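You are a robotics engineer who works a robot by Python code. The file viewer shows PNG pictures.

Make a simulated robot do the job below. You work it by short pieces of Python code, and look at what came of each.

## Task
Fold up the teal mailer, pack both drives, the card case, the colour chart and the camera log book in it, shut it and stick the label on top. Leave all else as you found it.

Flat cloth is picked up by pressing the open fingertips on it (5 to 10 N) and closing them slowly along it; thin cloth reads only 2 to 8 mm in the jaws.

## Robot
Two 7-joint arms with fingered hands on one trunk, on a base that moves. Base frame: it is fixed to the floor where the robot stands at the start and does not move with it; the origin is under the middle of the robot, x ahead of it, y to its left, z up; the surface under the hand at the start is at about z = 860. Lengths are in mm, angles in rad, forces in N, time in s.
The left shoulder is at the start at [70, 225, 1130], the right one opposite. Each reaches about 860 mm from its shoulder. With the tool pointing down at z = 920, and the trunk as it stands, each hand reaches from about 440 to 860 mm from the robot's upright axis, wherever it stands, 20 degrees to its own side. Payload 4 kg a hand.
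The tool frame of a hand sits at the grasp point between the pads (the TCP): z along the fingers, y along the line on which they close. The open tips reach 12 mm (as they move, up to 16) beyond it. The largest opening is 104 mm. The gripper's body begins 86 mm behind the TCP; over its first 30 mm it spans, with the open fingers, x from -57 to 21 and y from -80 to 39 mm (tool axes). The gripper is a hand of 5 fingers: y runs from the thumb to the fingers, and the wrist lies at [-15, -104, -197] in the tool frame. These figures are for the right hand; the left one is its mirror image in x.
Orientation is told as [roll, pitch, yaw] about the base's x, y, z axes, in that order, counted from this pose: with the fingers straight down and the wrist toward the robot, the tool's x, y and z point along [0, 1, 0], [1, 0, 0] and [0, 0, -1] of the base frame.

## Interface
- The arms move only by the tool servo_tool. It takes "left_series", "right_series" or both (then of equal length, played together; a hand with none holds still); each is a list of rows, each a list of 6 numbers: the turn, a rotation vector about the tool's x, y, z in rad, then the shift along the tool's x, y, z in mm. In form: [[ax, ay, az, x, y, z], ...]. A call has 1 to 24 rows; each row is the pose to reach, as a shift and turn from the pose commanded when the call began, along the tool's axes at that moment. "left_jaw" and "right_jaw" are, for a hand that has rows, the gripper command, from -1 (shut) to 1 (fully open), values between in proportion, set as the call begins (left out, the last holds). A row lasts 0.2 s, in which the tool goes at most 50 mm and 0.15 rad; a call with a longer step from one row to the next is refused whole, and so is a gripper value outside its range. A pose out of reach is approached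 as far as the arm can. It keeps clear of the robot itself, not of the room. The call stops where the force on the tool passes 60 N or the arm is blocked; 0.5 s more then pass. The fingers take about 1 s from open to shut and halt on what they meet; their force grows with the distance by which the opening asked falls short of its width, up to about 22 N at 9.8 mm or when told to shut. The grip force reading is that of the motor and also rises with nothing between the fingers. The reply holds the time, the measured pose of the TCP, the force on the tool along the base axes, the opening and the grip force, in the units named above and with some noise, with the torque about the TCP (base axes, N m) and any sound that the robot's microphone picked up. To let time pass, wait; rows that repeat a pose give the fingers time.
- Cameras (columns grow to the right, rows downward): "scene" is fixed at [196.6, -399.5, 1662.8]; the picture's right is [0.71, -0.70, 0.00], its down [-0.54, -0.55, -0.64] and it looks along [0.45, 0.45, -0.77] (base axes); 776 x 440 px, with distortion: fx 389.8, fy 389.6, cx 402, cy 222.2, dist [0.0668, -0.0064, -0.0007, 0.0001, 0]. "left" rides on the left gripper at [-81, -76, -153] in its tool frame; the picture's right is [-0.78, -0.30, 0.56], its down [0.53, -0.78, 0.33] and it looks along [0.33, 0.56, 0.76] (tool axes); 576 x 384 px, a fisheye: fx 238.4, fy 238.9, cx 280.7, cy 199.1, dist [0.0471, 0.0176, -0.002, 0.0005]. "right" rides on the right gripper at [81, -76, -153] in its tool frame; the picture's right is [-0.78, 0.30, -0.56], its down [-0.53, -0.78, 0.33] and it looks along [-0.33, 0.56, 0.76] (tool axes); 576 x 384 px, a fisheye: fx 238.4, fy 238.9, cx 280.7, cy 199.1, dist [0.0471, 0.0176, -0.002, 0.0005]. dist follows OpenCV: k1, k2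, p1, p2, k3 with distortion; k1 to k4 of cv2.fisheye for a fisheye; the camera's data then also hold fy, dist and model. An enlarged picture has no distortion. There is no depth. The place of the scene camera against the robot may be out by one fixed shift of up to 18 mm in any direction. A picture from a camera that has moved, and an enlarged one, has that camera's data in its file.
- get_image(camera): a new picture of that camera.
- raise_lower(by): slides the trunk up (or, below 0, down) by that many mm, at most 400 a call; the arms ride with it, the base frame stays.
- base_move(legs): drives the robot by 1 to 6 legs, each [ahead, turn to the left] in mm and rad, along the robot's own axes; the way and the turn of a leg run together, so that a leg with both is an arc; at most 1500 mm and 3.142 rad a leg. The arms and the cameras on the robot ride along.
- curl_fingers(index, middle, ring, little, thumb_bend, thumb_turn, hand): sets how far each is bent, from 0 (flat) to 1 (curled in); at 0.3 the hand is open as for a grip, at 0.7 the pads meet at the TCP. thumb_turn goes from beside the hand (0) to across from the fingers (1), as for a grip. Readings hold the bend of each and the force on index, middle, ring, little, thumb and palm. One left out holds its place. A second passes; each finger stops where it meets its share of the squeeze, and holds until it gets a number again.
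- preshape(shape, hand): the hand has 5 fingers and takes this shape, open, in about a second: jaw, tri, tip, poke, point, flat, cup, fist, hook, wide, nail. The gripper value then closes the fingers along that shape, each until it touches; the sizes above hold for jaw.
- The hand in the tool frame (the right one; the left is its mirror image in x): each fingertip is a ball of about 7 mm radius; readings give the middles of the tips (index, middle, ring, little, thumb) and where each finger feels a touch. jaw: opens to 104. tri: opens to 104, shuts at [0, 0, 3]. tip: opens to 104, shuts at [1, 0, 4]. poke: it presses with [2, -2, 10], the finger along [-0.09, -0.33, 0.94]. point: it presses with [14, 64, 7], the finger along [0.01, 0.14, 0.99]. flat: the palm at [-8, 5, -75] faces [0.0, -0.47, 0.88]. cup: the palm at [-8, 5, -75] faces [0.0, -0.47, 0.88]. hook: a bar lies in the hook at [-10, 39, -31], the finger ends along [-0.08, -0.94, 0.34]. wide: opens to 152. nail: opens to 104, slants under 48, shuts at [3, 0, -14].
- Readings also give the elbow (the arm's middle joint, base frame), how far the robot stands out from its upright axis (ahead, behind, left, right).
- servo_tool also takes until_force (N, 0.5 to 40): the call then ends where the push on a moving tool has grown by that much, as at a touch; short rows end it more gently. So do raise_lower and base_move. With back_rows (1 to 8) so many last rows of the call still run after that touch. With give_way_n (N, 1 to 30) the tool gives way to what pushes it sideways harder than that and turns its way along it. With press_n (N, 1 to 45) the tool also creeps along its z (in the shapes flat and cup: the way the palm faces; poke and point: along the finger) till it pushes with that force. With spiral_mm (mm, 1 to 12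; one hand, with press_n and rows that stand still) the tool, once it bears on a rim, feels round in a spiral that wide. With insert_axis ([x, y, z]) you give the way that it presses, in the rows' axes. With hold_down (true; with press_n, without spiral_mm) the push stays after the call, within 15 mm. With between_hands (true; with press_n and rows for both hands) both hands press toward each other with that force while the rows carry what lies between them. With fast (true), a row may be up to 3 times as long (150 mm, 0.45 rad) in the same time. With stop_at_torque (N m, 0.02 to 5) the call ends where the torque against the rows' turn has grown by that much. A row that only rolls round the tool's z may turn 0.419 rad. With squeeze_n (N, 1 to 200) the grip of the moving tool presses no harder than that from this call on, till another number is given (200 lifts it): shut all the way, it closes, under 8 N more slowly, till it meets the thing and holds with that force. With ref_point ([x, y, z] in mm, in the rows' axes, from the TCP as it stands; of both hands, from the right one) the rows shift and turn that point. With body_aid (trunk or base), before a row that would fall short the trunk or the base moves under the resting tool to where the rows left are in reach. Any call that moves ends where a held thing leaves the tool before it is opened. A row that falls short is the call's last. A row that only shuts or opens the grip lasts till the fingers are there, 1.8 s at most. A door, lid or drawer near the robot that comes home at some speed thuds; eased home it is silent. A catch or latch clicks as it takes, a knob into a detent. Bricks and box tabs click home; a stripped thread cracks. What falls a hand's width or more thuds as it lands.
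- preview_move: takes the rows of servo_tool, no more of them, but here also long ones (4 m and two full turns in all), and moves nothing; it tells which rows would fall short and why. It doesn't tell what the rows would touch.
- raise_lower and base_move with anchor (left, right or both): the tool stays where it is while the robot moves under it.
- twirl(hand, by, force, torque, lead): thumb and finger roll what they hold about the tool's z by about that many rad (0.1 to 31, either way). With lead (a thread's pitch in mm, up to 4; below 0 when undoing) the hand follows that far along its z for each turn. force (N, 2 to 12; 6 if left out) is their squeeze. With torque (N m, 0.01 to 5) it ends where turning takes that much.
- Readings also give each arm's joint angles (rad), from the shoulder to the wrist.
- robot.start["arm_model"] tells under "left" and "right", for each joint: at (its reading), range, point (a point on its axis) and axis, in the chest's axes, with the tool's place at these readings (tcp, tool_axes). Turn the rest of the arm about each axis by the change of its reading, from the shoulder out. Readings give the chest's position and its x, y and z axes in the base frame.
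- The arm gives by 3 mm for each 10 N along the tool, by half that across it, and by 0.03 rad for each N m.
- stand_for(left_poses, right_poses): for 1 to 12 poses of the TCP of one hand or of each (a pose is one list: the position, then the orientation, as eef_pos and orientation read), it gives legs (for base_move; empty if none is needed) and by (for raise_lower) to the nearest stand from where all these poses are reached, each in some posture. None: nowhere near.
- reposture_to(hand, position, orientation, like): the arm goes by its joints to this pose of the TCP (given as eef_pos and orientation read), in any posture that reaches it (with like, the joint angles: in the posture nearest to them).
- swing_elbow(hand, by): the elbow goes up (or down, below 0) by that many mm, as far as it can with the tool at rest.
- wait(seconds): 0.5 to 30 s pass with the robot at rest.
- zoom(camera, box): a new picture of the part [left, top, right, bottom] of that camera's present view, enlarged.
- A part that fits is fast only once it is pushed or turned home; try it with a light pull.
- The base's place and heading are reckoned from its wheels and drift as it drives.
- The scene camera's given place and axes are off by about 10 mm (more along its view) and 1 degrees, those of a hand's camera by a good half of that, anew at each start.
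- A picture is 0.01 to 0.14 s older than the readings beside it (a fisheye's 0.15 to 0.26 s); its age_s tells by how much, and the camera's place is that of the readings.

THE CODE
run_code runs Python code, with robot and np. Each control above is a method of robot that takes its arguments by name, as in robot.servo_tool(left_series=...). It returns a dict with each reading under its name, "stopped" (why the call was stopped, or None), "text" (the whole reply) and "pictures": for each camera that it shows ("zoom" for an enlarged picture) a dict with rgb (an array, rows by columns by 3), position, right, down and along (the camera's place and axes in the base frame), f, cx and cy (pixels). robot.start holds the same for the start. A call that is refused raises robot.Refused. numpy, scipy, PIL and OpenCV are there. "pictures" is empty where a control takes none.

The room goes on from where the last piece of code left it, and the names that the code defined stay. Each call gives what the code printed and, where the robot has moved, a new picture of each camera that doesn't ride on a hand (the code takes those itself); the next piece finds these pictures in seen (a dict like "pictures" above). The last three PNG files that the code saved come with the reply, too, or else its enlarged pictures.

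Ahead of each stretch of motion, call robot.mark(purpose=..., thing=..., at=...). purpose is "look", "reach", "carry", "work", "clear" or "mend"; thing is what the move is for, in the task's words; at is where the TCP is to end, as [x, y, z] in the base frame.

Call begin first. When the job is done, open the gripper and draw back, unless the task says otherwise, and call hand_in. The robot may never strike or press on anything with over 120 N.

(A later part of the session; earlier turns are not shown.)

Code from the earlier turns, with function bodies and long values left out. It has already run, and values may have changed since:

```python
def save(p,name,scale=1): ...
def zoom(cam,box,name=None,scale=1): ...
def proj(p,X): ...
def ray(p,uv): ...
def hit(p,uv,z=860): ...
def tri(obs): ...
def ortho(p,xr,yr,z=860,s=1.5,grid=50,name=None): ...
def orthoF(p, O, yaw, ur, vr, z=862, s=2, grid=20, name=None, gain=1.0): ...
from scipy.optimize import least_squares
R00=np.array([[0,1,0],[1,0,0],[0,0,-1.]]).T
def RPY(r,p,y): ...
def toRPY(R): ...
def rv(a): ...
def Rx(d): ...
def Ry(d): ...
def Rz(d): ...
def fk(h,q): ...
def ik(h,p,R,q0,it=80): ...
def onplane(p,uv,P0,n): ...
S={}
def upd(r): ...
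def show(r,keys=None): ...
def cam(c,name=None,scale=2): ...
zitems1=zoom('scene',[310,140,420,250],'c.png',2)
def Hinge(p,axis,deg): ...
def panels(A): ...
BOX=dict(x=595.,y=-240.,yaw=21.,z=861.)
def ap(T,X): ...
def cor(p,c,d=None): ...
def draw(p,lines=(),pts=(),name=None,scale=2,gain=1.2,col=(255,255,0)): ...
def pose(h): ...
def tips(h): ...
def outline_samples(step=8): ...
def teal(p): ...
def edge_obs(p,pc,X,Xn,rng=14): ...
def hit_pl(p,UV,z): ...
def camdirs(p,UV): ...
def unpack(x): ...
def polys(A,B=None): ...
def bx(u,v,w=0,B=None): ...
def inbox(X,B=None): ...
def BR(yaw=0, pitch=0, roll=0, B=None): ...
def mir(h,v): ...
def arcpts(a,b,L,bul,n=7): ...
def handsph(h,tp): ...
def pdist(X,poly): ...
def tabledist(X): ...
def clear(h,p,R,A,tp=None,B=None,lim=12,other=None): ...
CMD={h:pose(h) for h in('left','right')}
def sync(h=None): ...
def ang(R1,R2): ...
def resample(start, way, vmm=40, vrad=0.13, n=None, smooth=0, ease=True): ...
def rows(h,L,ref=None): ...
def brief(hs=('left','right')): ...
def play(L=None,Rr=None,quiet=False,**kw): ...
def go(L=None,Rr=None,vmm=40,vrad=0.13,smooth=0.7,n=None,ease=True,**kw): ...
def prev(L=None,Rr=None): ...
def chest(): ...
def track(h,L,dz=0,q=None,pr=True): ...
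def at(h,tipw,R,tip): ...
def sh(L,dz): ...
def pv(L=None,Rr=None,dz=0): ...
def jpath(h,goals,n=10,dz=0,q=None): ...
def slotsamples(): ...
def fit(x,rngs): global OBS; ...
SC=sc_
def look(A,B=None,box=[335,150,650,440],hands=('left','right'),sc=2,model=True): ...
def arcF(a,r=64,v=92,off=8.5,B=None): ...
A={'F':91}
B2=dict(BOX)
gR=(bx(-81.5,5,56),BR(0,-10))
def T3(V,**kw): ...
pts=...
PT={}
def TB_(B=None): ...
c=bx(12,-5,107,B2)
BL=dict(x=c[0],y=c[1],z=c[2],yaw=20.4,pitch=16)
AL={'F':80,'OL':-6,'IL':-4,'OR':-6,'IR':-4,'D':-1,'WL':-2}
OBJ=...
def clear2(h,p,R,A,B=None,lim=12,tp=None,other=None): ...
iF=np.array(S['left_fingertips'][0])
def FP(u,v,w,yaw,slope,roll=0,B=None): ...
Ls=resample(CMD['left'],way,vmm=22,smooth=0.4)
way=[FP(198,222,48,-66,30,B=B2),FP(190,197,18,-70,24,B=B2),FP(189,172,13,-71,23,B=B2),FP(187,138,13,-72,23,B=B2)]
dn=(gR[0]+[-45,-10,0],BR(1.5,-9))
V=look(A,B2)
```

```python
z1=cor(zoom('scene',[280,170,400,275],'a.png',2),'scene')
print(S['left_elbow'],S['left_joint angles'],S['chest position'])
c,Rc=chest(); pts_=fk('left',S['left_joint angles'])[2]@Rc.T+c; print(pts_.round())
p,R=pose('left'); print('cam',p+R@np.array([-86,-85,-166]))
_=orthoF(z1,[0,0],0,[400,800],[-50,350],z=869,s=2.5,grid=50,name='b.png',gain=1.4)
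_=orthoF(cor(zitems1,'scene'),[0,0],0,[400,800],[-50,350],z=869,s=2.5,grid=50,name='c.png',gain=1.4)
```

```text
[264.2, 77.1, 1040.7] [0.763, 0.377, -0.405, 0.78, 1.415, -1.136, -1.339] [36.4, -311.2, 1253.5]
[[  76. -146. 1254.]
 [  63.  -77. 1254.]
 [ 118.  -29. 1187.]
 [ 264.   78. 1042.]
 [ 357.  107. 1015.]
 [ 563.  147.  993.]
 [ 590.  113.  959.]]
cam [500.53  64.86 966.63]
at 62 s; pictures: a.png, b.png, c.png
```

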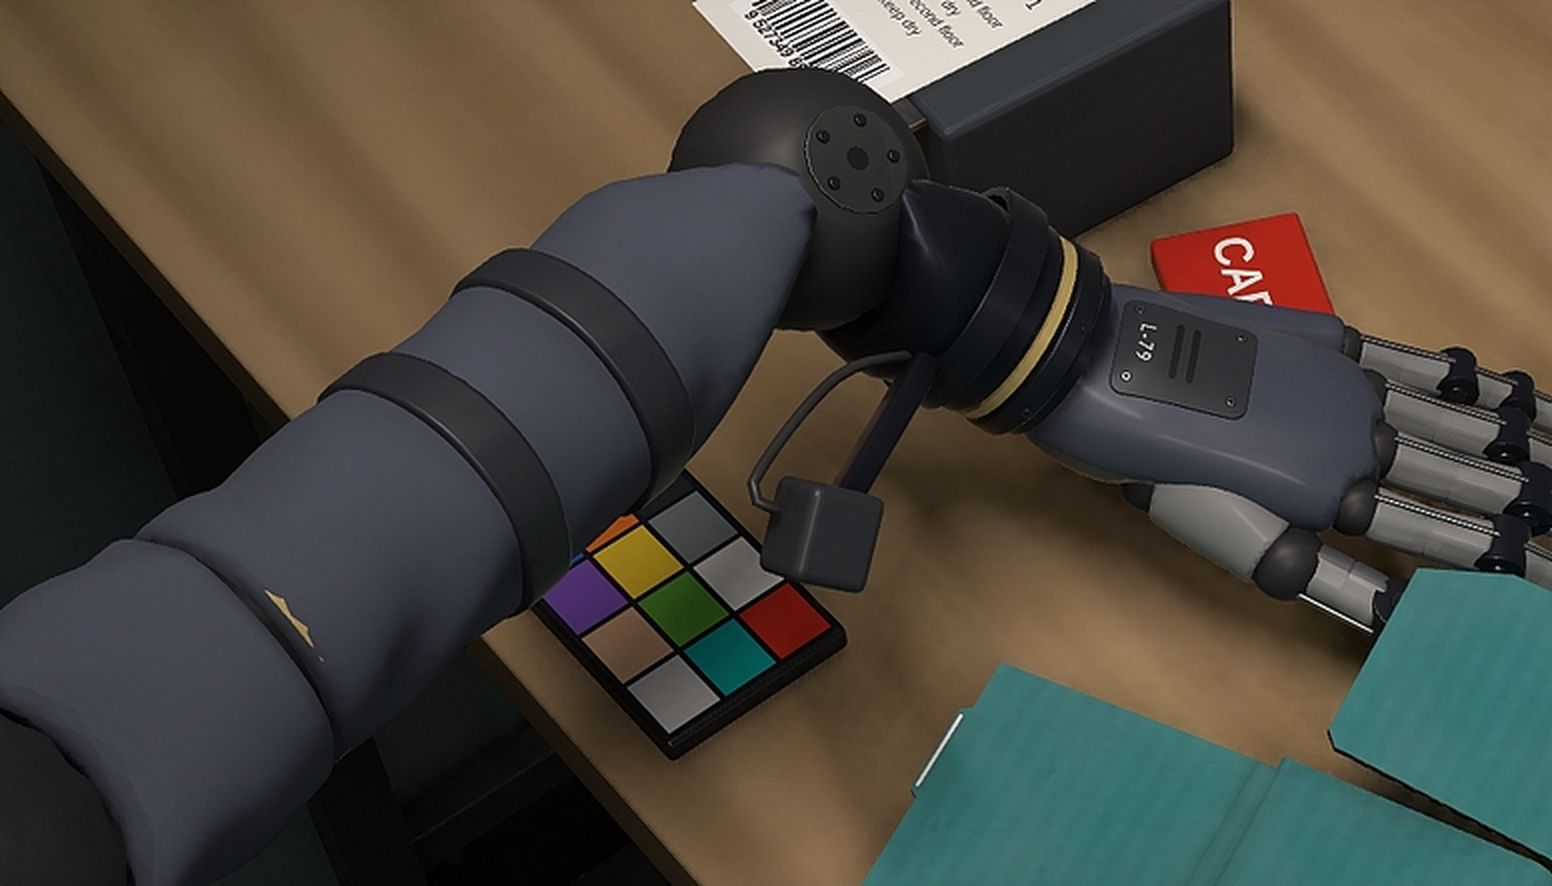

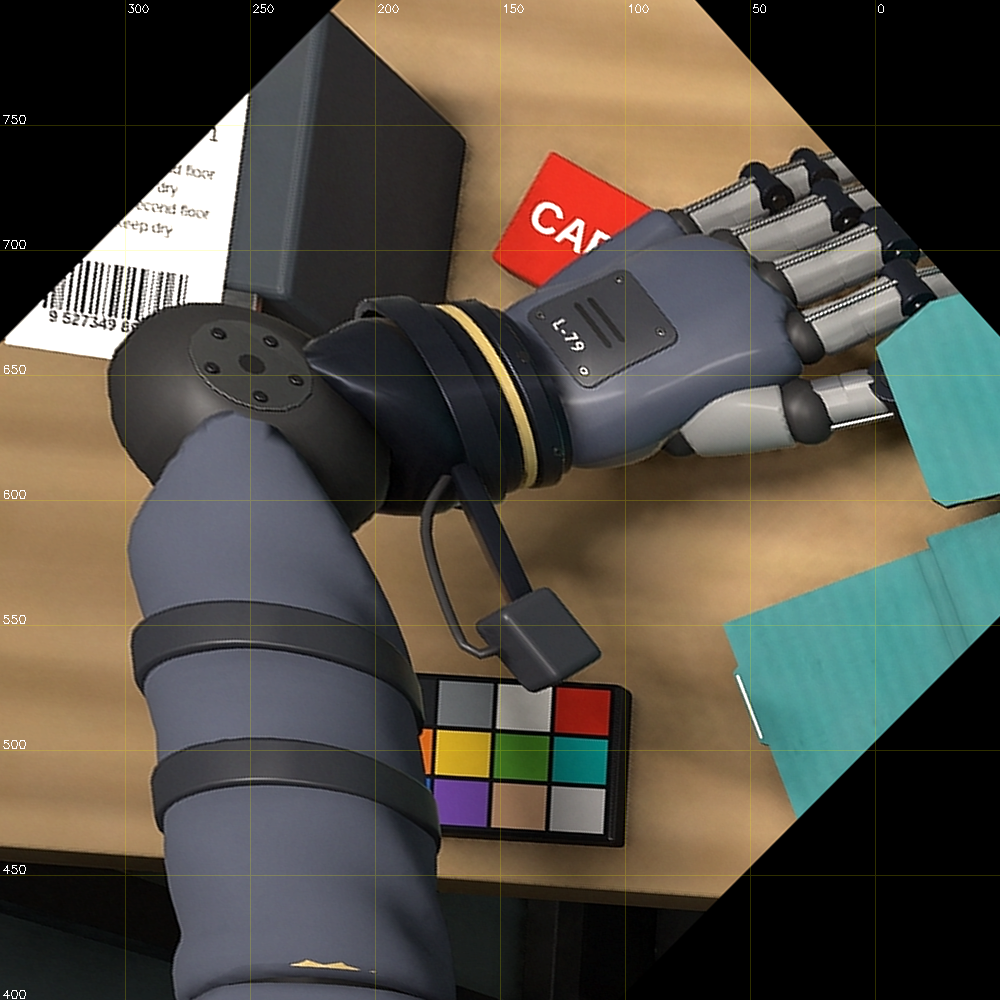

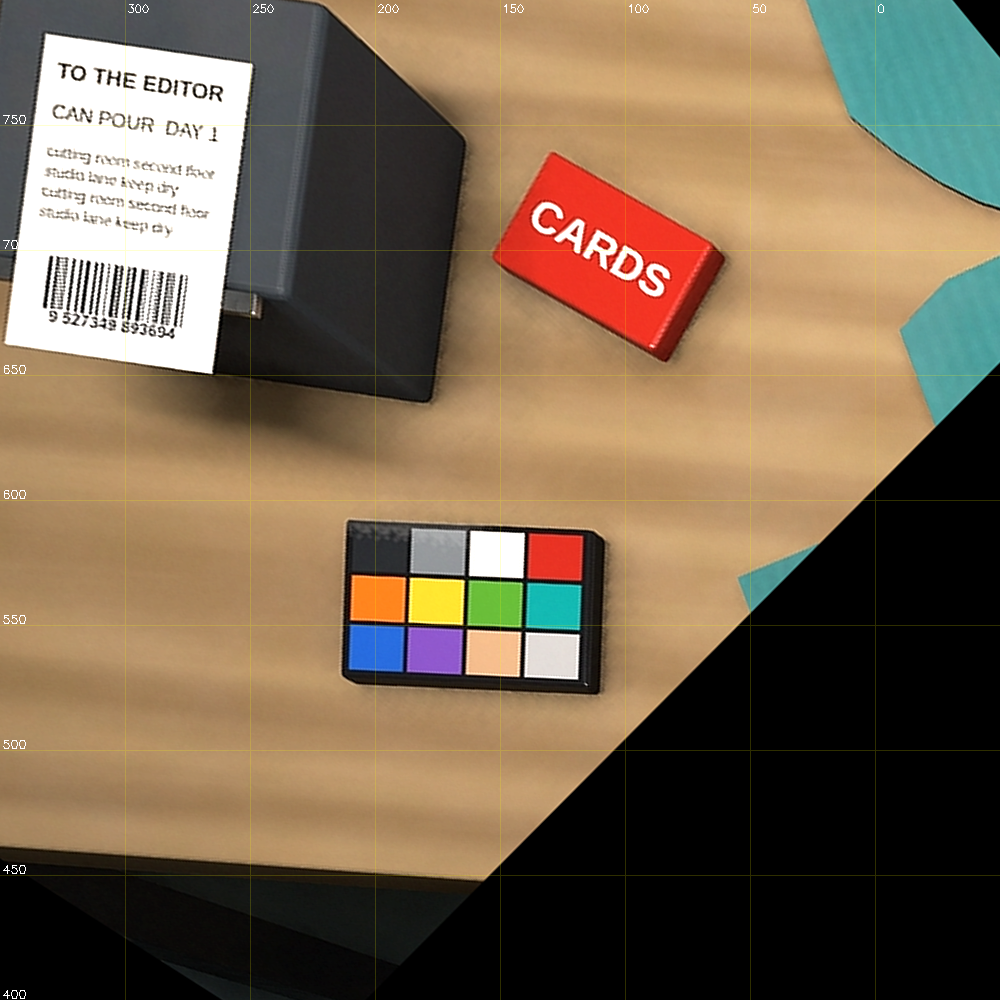

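```python
OBJ['chart']=OBJ['chart']+[-61,-10,0]
closedR=[[6,7,4],[-11,7,4],[-27,8,0],[-42,10,-12],[0,-8,3]]
flatR=[[11.2,97.1,-24.4],[-11.2,105.6,-19.4],[-33.3,98.3,-23.9],[-55.4,76.1,-36.4],[40.9,55.7,-47.4]]
AO={'F':91,'B':122,'D':6}
PO=polys(AO,B2); keys=['F','FR','FL','B','BR','D','WR','T']
def holdpose(tp,u,v,R,B):
    C,Rr,N=handsph('right',tp); X=C@R.T; i=(X[:,2]-Rr).argmin(); 
    p=bx(u,v,1+Rr[i],B)-X[i]; return p,N[i],X+p,Rr,N
res_=[]
for nm,tp in(('closed',closedR),('flat',flatR)):
  for u in(0,15,30):
    for yw in(0,20,40,60,75,90):
      for pt in((0,-10,-20,-30,-40) if nm=='closed' else (20,10,0,-10)):
        for ro in(-15,0,15):
            R=BR(yw,pt,ro,B2); p,n,X,Rr,N=holdpose(tp,u,0,R,B2)
            if not n.endswith('T'): continue
            d={k:(pdist(X,PO[k])-Rr-1.5) for k in keys}; k=min(d,key=lambda k:d[k].min())
            res_.append((round(float(d[k].min())),nm,u,yw,pt,ro,n,k,N[d[k].argmin()]))
for nm in('closed','flat'):
  for u in (0,15,30):
    for r_ in sorted([r for r in res_ if r[1]==nm and r[2]==u],reverse=True)[:4]: print(r_)
```

```text
(-5, 'closed', 0, 0, -10, 15, 'rT', 'D', 'palm')
(-5, 'closed', 0, 0, -20, 15, 'tT', 'D', 'palm')
(-6, 'closed', 0, 0, -20, 0, 'tT', 'D', 'm0')
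(-6, 'closed', 0, 0, -30, 0, 'tT', 'F', 't0')
(-8, 'closed', 15, 0, -40, 0, 'tT', 'F', 'palm')
(-10, 'closed', 15, 0, -30, 0, 'tT', 'F', 'fl')
(-11, 'closed', 15, 20, -30, -15, 'tT', 'F', 'fl')
(-11, 'closed', 15, 0, -30, -15, 'tT', 'F', 'fl')
(-13, 'closed', 30, 90, 0, 15, 'rT', 'D', 't1')
(-13, 'closed', 30, 90, -20, 15, 'tT', 'B', 't3')
(-13, 'closed', 30, 0, -20, 15, 'tT', 'D', 'palm')
(-13, 'closed', 30, 0, -20, 0, 'tT', 'D', 'palm')
(0, 'flat', 0, 75, -10, 0, 'mT', 'WR', 'wrist')
(-2, 'flat', 0, 75, -10, -15, 'iT', 'FR', 'fl')
(-8, 'flat', 0, 0, 10, 0, 'mT', 'F', 't5')
(-9, 'flat', 0, 75, -10, 15, 'rT', 'WR', 'fl')
(-6, 'flat', 15, 0, 10, 15, 'rT', 'F', 't3')
(-7, 'flat', 15, 60, 0, 0, 'mT', 'F', 't1')
(-8, 'flat', 15, 60, 0, -15, 'iT', 'B', 'l6')
(-8, 'flat', 15, 20, 10, 15, 'rT', 'F', 't3')
(0, 'flat', 30, 0, 10, 15, 'rT', 'T', 'wrist')
(-8, 'flat', 30, 0, 10, 0, 'mT', 'F', 't2')
(-10, 'flat', 30, 60, -10, 15, 'rT', 'WR', 'wrist')
(-10, 'flat', 30, 60, -10, 0, 'mT', 'FR', 'fl')
at 62 s; pictures: none, as the robot has not moved
```

```python
for u,yw,pt in((-15,0,-8),(-15,15,-8),(-20,0,-6),(-20,10,-4)):
    R=BR(yw,pt,0,B2); p,n,X,Rr,N=holdpose(closedR,u,10,R,B2); print(u,yw,pt,n,inbox(p,B2).round(),clear('right',p,R,AO,tp=closedR,B=B2,lim=25))
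Rh=BR(5,-6,0,B2); ph=holdpose(closedR,-18,10,Rh,B2)[0]
p0,R0c=CMD['right']
way=[(p0+[-2,0,42],R0c),(bx(-62,8,106,B2),Rh)]
print([clear('right',*w,{'F':86},tp=[[6,22,4],[-11,22,4],[-27,23,0],[-42,24,-14],[0,-23,3]],B=B2) for w in resample(CMD['right'],way,vmm=15)])
robot.mark(purpose='reach',thing='teal mailer',at=list(map(float,ph)))
r=play(Rr=[CMD['right']]*2+resample(CMD['right'],[(p0+[-2,0,48],R0c)],vmm=25),right_jaw=-0.4)
print(S['right_fingertips'])
V=look(A,B2)
```

```text
-15 0 -8 tT [-7. 10. 13.] {'base': ('tT', 0), 'F': ('t1', 13), 'B': ('m2', 9), 'D': ('palm', -8), 'T': ('wrist', 12), 'table': ('tT', 2)}
-15 15 -8 tT [-8. 12. 13.] {'base': ('tT', 0), 'F': ('t1', 13), 'B': ('r3', 5), 'D': ('palm', -16), 'T': ('wrist', 5), 'table': ('tT', 2)}
-20 0 -6 tT [-12.  10.  12.] {'base': ('tT', 0), 'F': ('t2', 11), 'B': ('m2', 12), 'D': ('palm', -6), 'T': ('wrist', 8), 'table': ('tT', 2)}
-20 10 -4 tT [-12.  11.  12.] {'base': ('tT', 0), 'F': ('t2', 14), 'B': ('r2', 7), 'D': ('palm', -14), 'T': ('wrist', -3), 'table': ('tT', 2)}
[{'F': ('tT', 10)}, {'F': ('tT', 10)}, {'F': ('tT', 10)}, {'F': ('tT', 10)}, {'F': ('tT', 7)}, {'F': ('tT', 10)}]
  >> left_touch: [-, -, -, -, [-28.1, 32.3, -69.6]] | right joints allow a turn about the tool's z of: [0.524, -4.363]
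R p [ 481.9 -276.1  965.5] box [-130.3   12.1  103.8] err [-1.2 -0.3 -0.2] 0.011 F [0.4, 0.1, 0.6] gap 29.1 ff [0.0, 0.0, 0.1, 0.1, 0.1, 0.0]
[[5.7, 23.3, 3.9], [-10.9, 23.0, 4.0], [-26.8, 23.1, 0.3], [-41.7, 24.4, -11.9], [0.6, -22.4, 2.9]]
at 64 s; pictures: scene, a.png, b.png, c.png
```

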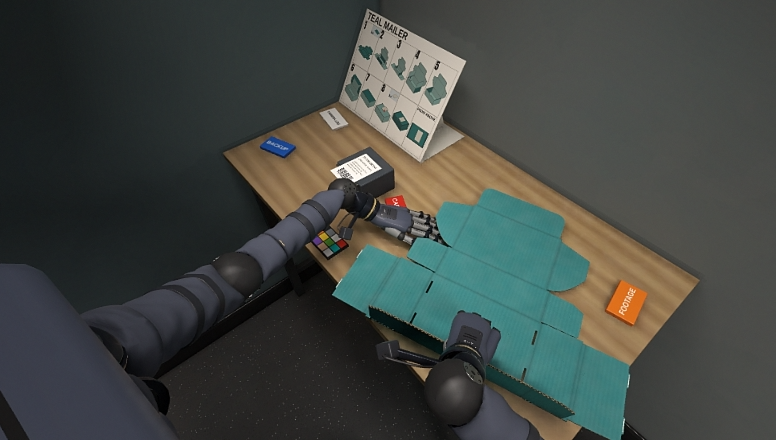

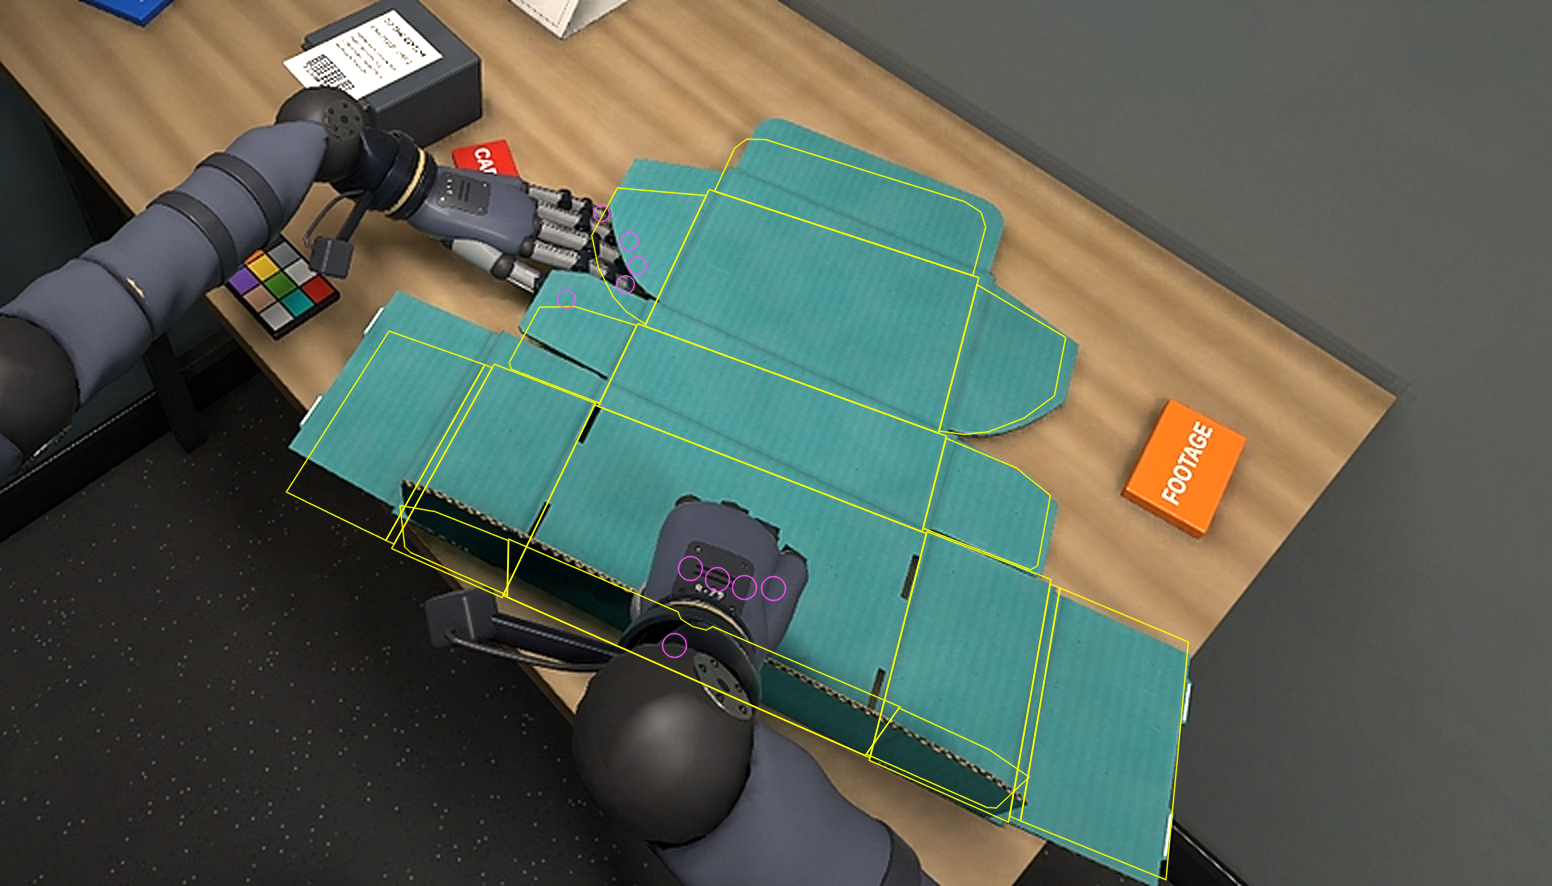

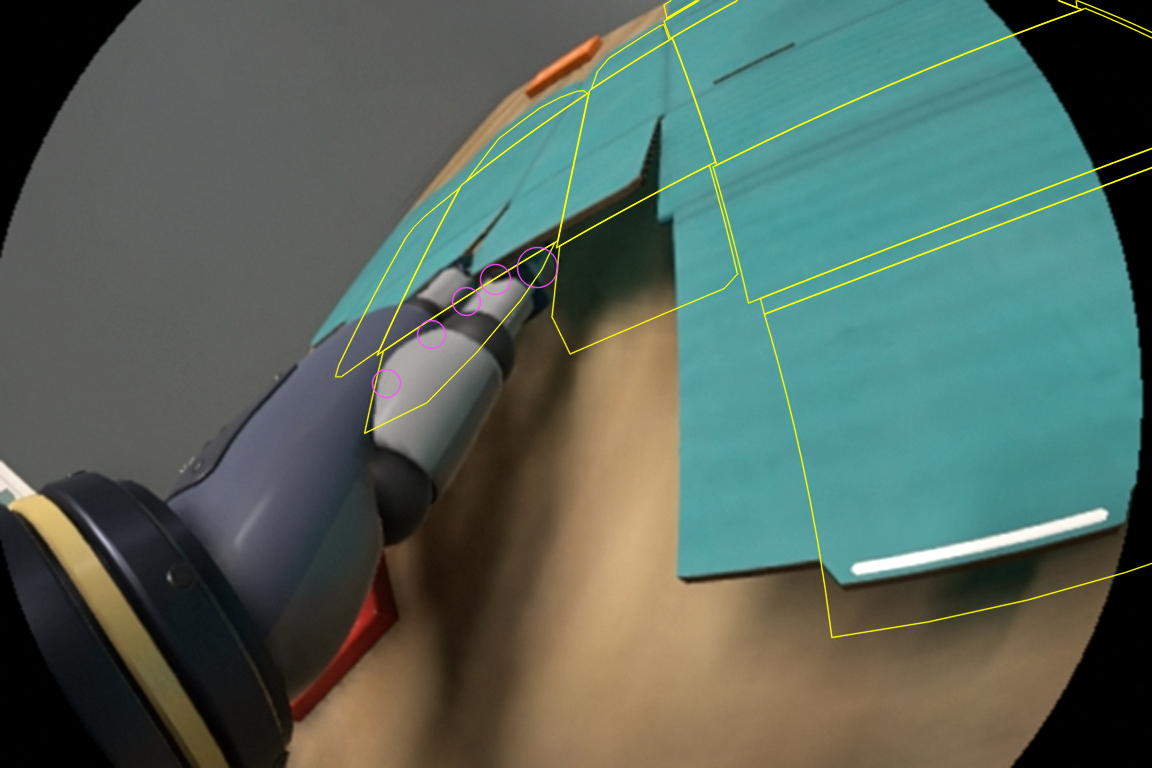

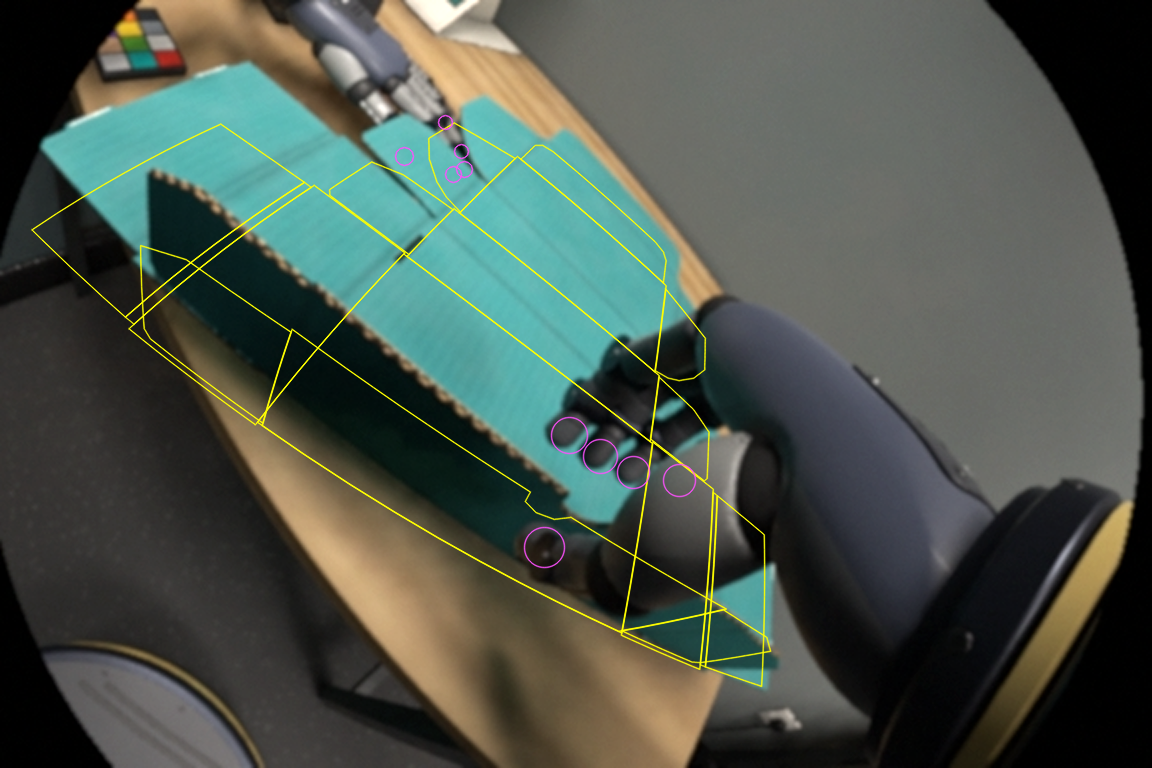

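```python
p0,R0c=CMD['right']
way=[(p0+[0,0,28],R0c),(bx(-45,10,135,B2),Rh),(ph+[0,0,85],Rh),(ph+[0,0,42],Rh)]
r=go(Rr=way[:1]+way[1:2],vmm=28,smooth=0.5,quiet=True)
r=go(Rr=way[2:],vmm=28,smooth=0.5,right_jaw=-1,squeeze_n=6,quiet=True)
r=go(Rr=[(ph+[0,0,-12],Rh)],vmm=5,smooth=0,ease=False,until_force=14); brief(['left']); print(S['right_fingertips'])
V=look(A,B2)
```

```text
>> left_touch: [-, -, -, -, [-31.0, 36.7, -67.1]] | right joints allow a turn about the tool's z of: [0.524, -4.014]
  >> right joints allow a turn about the tool's z of: [1.047, -3.84]
  >> left_touch: [[-17.6, 83.3, -45.4], -, [33.0, 97.2, -32.0], -, [-43.7, 60.2, -53.2]] | right joints allow a turn about the tool's z of: [1.222, -3.84] | stopped in row 11 (right hand): the force on the tool changed by as much as was asked; the commanded pose now lies on the row's line, as far along as the tool got
STOPPED: stopped in row 11 (right hand): the force on the tool changed by as much as was asked; the commanded pose now lies on the row's line, as far along as the tool got
R p [ 550.  -245.4  874.8] box [-55.8  17.2  13.1] err [0. 0. 0.] 0.0 F [1.0, 0.8, 2.6] gap 0.2 ff [0.0, 0.0, 0.0, 0.1, 0.0, 0.0]
L p [643.6  20.1 825.2] box [124.4 233.5 -36.5] err [-0.9  1.8 -1.4] 0.014 F [0.0, 0.0, -1.3] gap 95.9 ff [0.5, 0.0, 0.5, 0.0, 0.6, 0.0]
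[[7.7, 4.0, 5.5], [-10.9, 3.8, 4.2], [-26.8, 3.7, -0.2], [-42.7, 4.6, -11.2], [-1.7, -3.4, 1.6]]
at 70 s; pictures: scene, a.png, b.png, c.png
```

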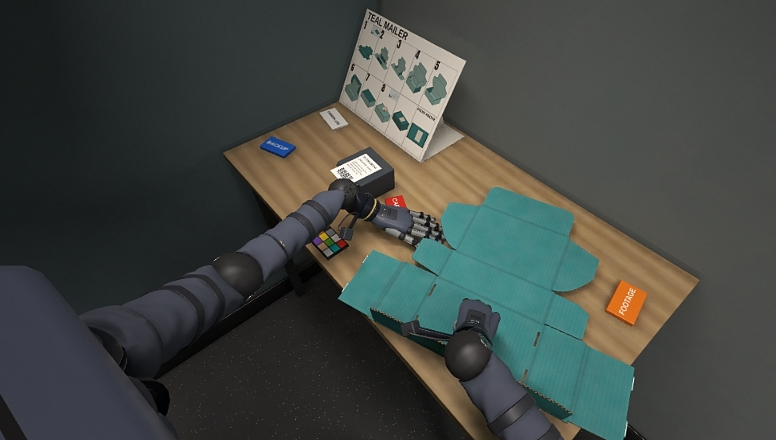

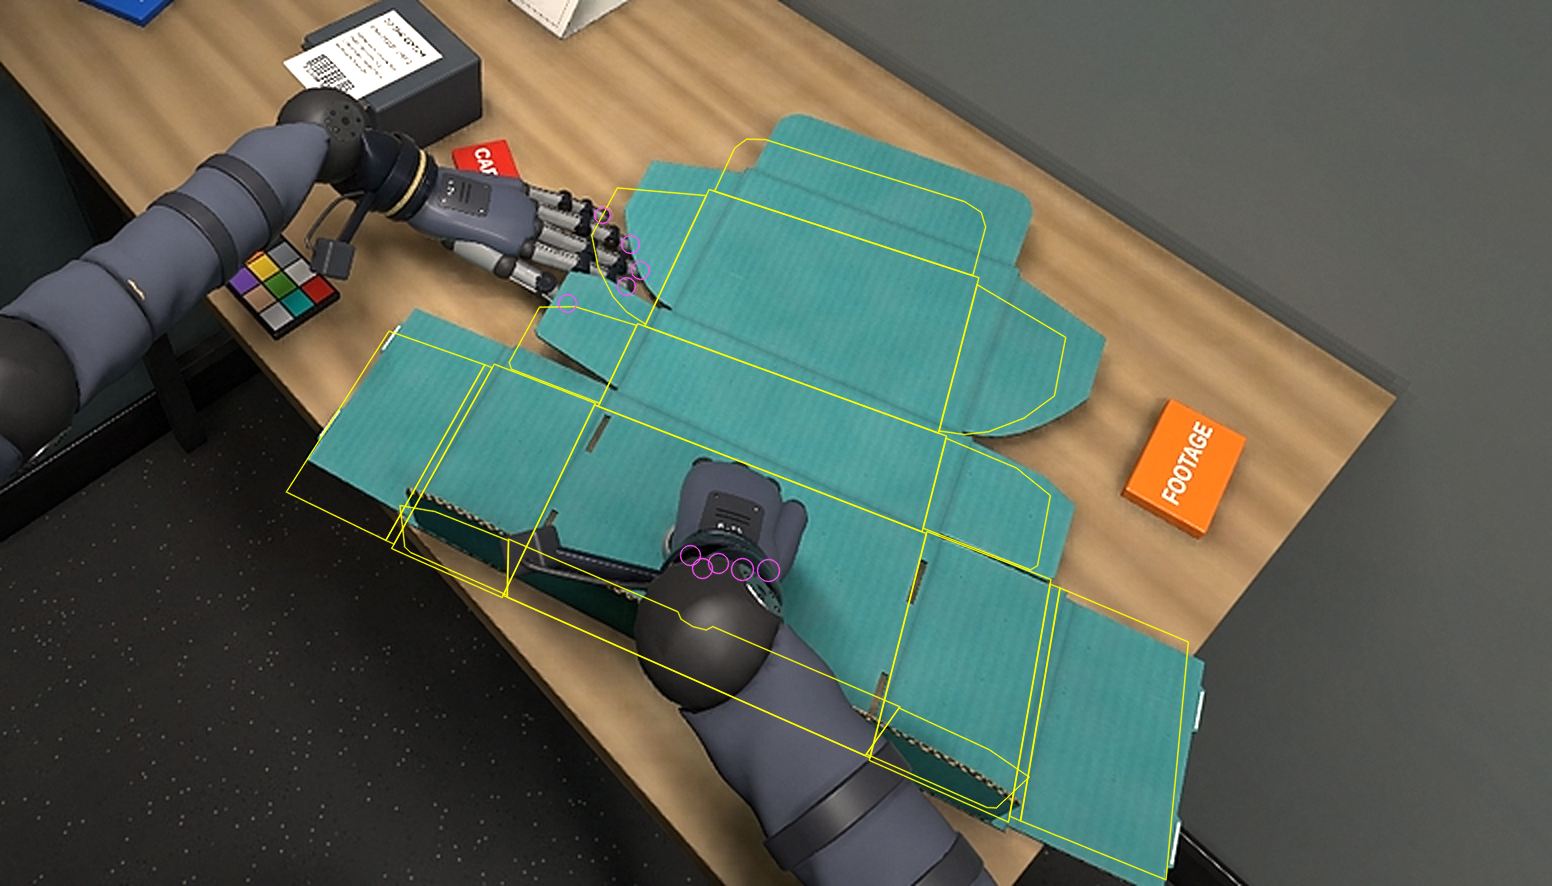

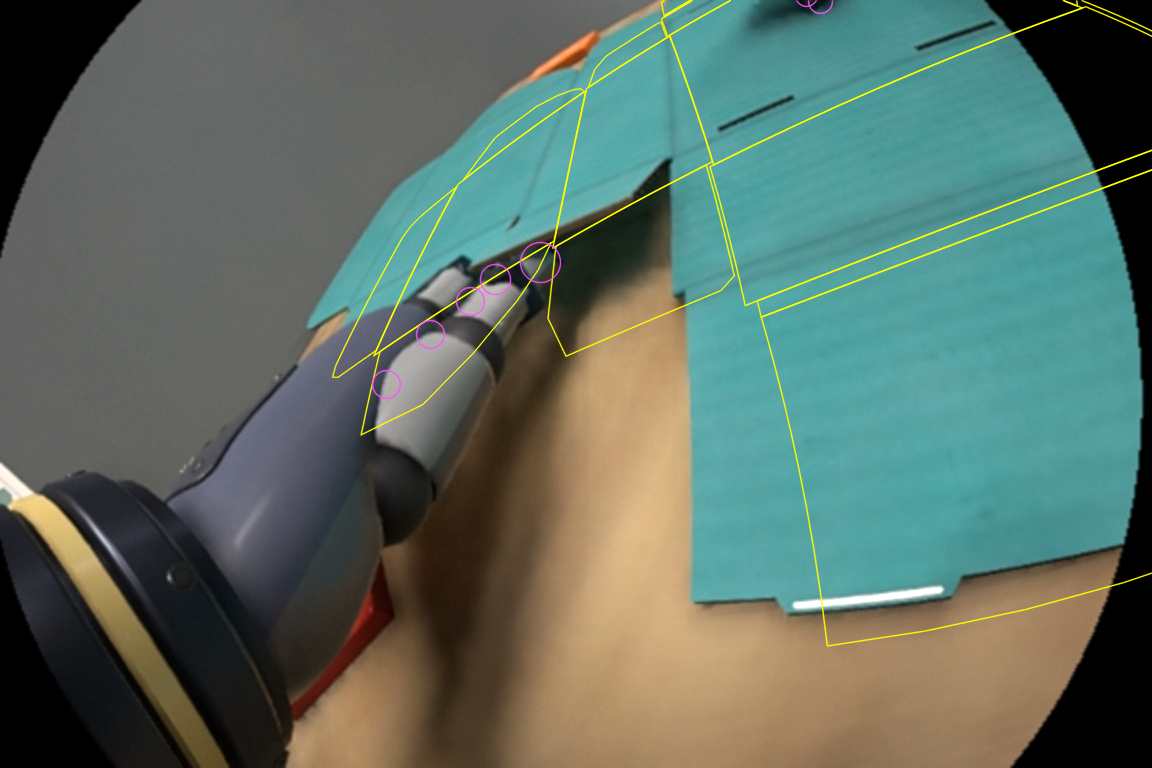

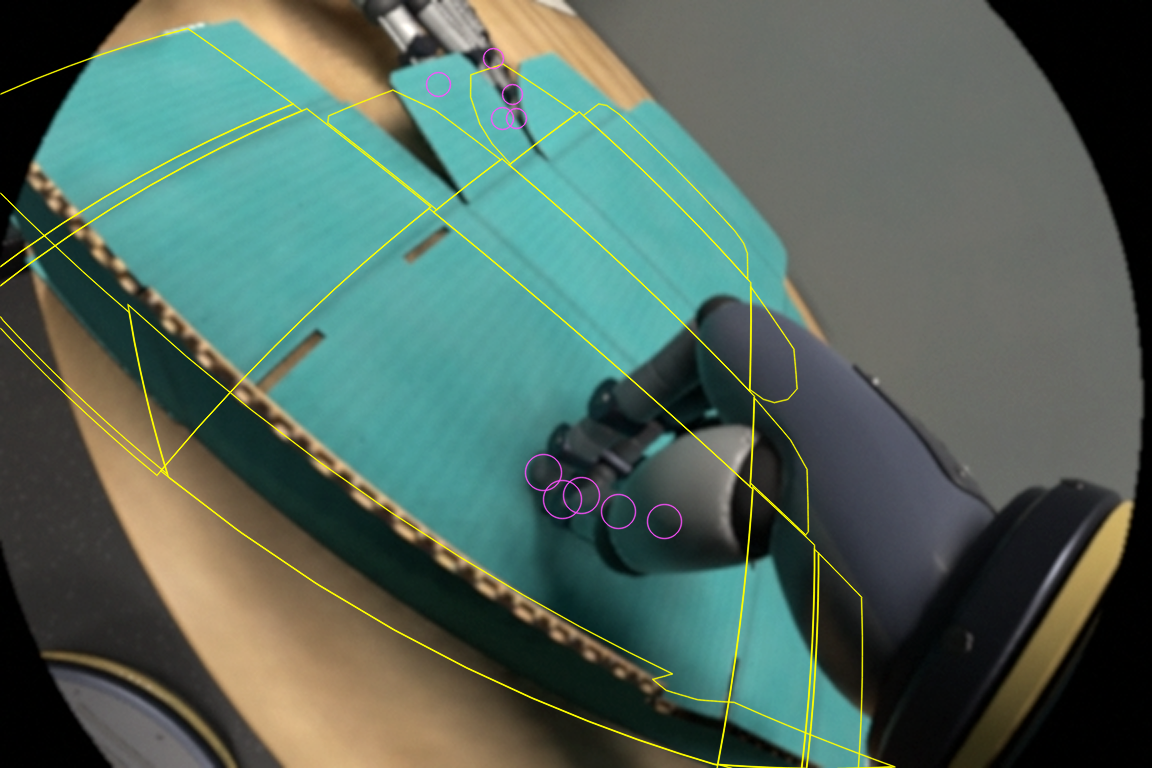

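```python
def fitbox(V,obs,A=None,free=(),B=None,pr=True):
    # obs: (camera, pixel in the 2x picture, panel, (u,v) on the flat blank)
    A=dict(A or {}); B=dict(B or BOX)
    def mk(x):
        b=dict(B); b.update(x=x[0],y=x[1],yaw=x[2]); a=dict(A); a.update({k:x[3+i] for i,k in enumerate(free)}); return a,b
    def res(x):
        a,b=mk(x); P=panels(a); T0=TB_(b); r=[]
        for c,uv,pn,q in obs:
            X=ap(T0,ap(P[pn][0],[q[0],q[1],0])*SC); r.append(np.cross(X-V[c]['position'],ray(V[c],np.array(uv)/2-0.25)))
        r.append([(x[0]-B['x'])/30,(x[1]-B['y'])/30,(x[2]-B['yaw'])/10]+[(x[3+i]-A.get(k,0))/60 for i,k in enumerate(free)])
        return np.concatenate(r)
    s=least_squares(res,[B['x'],B['y'],B['yaw']]+[A.get(k,0) for k in free],loss='soft_l1',f_scale=2); a,b=mk(s.x)
    if pr: print({k:round(float(v),1) for k,v in b.items()},{k:round(float(v),1) for k,v in a.items()},np.linalg.norm(s.fun[:3*len(obs)].reshape(-1,3),axis=1).round(1))
    return a,b
obs=[('scene',(597,434),'base',(44,119)),('scene',(917,582),'base',(44,-119)),('scene',(884,675),'base',(-27,-119)),('scene',(555,512),'base',(-27,119)),
('right',(408,261),'base',(27,119)),('right',(446,231),'base',(61,119)),('right',(321,334),'base',(-27,119)),
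('scene',(406,489),'FL',(-150,201)),('scene',(1017,803),'FR',(-150,-201)),('scene',(653,161),'WL',(298,191)),('scene',(626,214),'WL',(238,191)),('scene',(1105,340),'WR',(298,-191)),('scene',(669,308),'D',(170,117)),('right',(544,157),'D',(170,117)),('right',(553,53),'WL',(298,191)),('scene',(537,331),'BL',(89,200)),('right',(391,76),'BL',(89,200)),('scene',(1073,506),'BR',(150,-201))]
A,BOX=fitbox(V,obs,{'F':88},free=('F','B','D','WL','BL'),B=B2)
print(inbox(tips('left')),inbox(tips('right')))
print(clear('left',*pose('left'),A))
_=draw(V['scene'],list(polys(A).values()),[],'a.png',gain=1.4);_=draw(V['right'],list(polys(A).values()),[],'b.png')
```

```text
{'x': 570.9, 'y': -252.7, 'yaw': 16.4, 'z': 861.7} {'F': 82.7, 'B': 7.7, 'D': -3.1, 'WL': 4.7, 'BL': 24.2} [2.1 3.  2.1 0.7 2.  0.8 0.3 0.9 0.5 0.7 3.8 0.9 1.6 2.4 1.9 1.1 1.  0.7]
[[170.13 155.36  10.59]
 [193.25 153.55   6.  ]
 [211.75 171.15  10.22]
 [222.84 202.29  16.93]
 [124.01 184.92  23.17]] [[-14.67  21.15   8.02]
 [-12.11   2.73   9.36]
 [-10.19 -13.05  13.79]
 [ -7.98 -28.75  24.89]
 [-20.88  10.67  11.16]]
{'BL': ('tT', 2), 'WL': ('m7', 0), 'table': ('mT', 0)}
at 70 s; pictures: a.png, b.png
```

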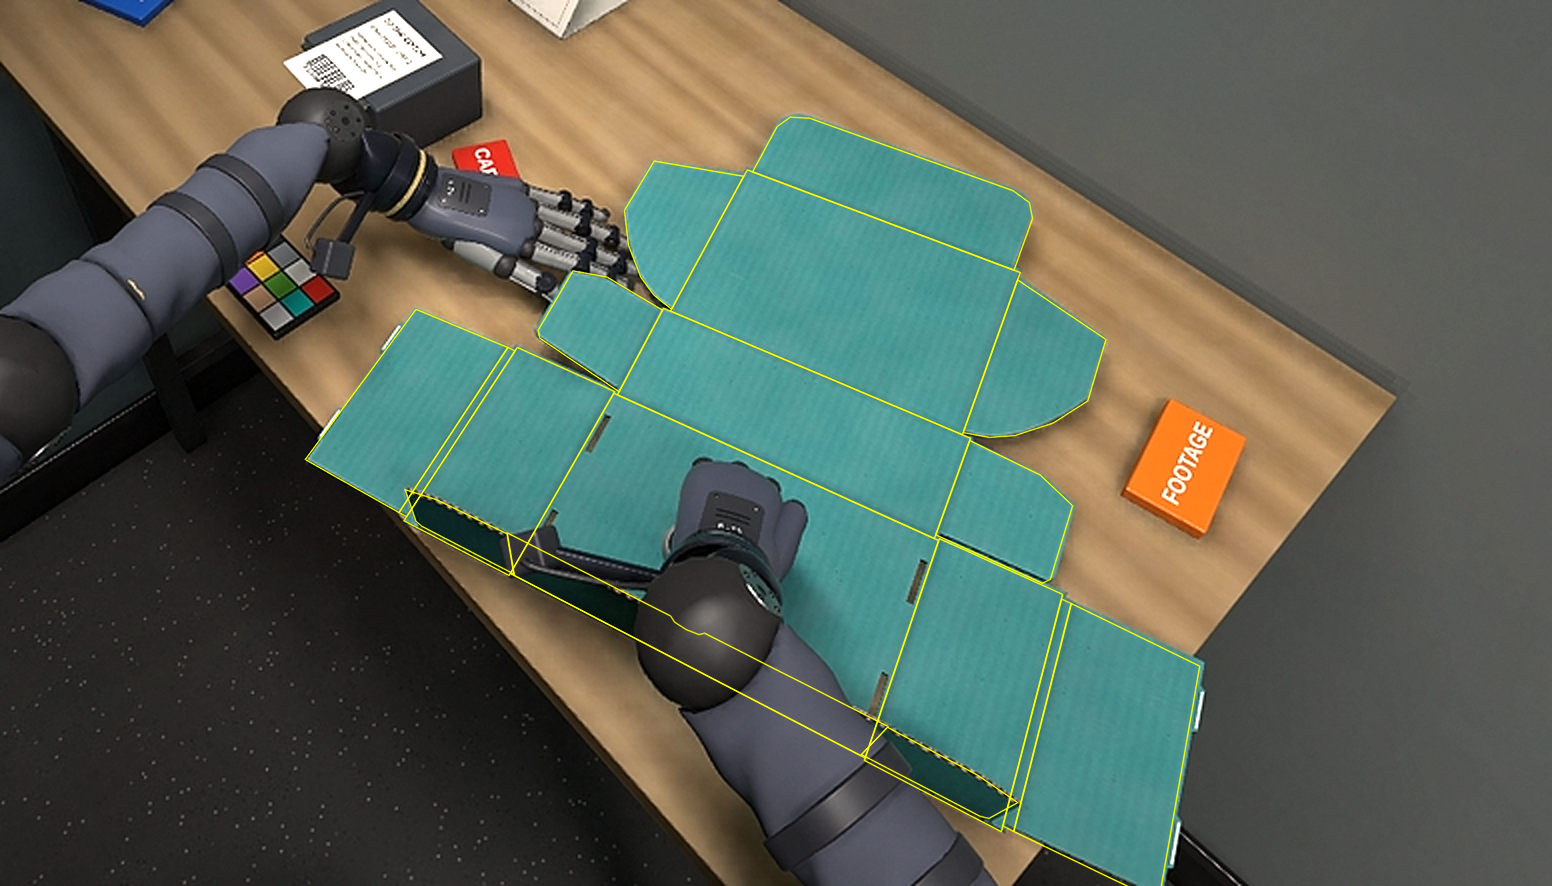

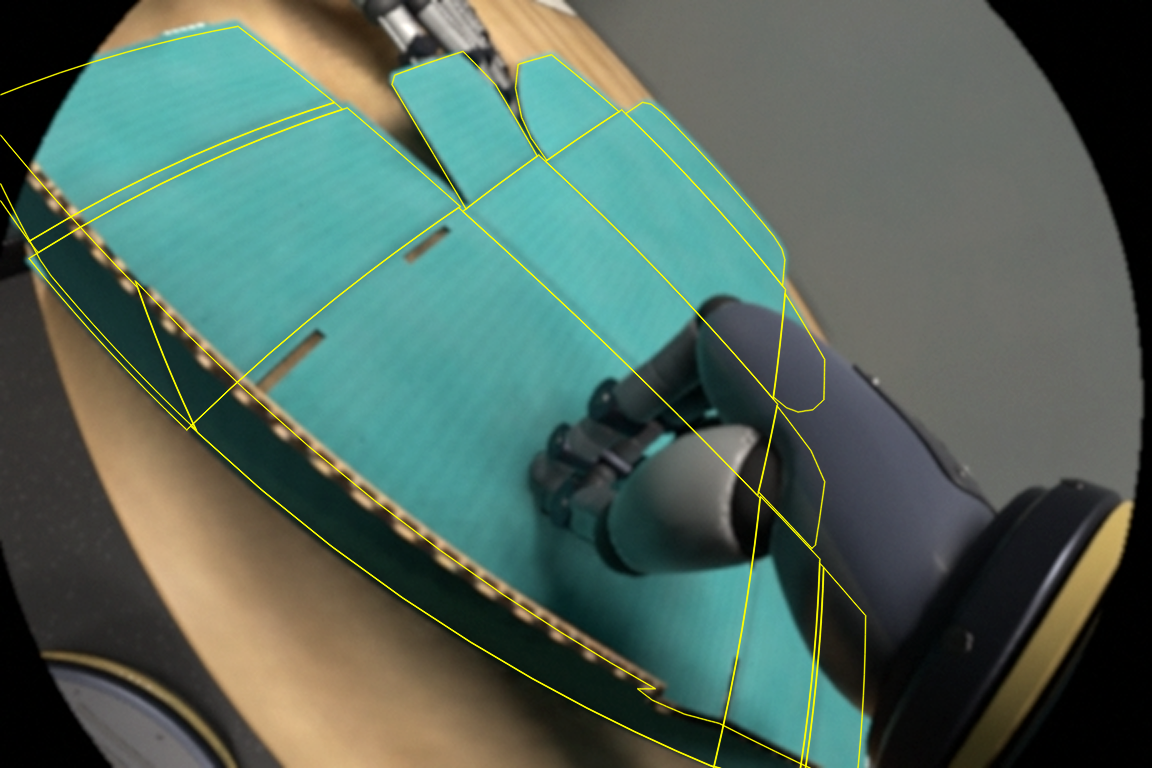

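```python
p,R=CMD['right']; hold=(p+[0,0,-7],R)
way=[FP(180,143,15,-70,22),FP(192,122,24,-73,20)]
robot.mark(purpose='work',thing='teal mailer',at=list(map(float,way[-1][0])))
Ls=[CMD['left']]+resample(CMD['left'],way,vmm=12,smooth=0.4)
r=play(Ls,[hold])
r=upd(robot.curl_fingers(thumb_bend=0.85,thumb_turn=0.25,hand='left')); print(S['left_fingertips'],S['left_bend'],S['left_finger forces'])
A.update(B=15,BL=10,WL=10,D=0)
V=look(A)
```

```text
>> left_touch: [-, [11.4, 106.0, -36.9], -, -, [-44.4, 61.1, -51.3]] | right_touch: [[7.7, 5.0, 8.1], -, -, -, [1.3, -1.9, 6.5]] | left joints allow a turn about the tool's z of: [0.0, 0.0] | right joints allow a turn about the tool's z of: [1.222, -3.84]
L p [680.   -3.2 832.2] box [175.  208.6 -29.5] err [-3.3  1.  -0.9] 0.017 F [-0.6, 1.3, -4.0] gap 95.9 ff [0.0, 2.9, 0.0, 0.0, 0.8, 0.0]
R p [ 550.8 -244.9  873.8] box [-17.1  13.1  12.1] err [0.8 0.5 6. ] 0.009 F [2.5, -2.1, 11.3] gap 0.2 ff [8.6, 0.1, 0.1, 0.1, 11.5, 0.0]
[[-11.1, 96.6, -23.6], [11.3, 108.5, -22.9], [33.3, 95.4, -21.3], [55.4, 76.1, -36.4], [-55.5, 41.1, -52.4]] [0.01, 0.0, 0.01, 0.0, 0.88, 0.0] [0.0, 2.1, 0.0, 0.0, 0.8, 0.0]
at 74 s; pictures: scene, a.png, b.png, c.png
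```

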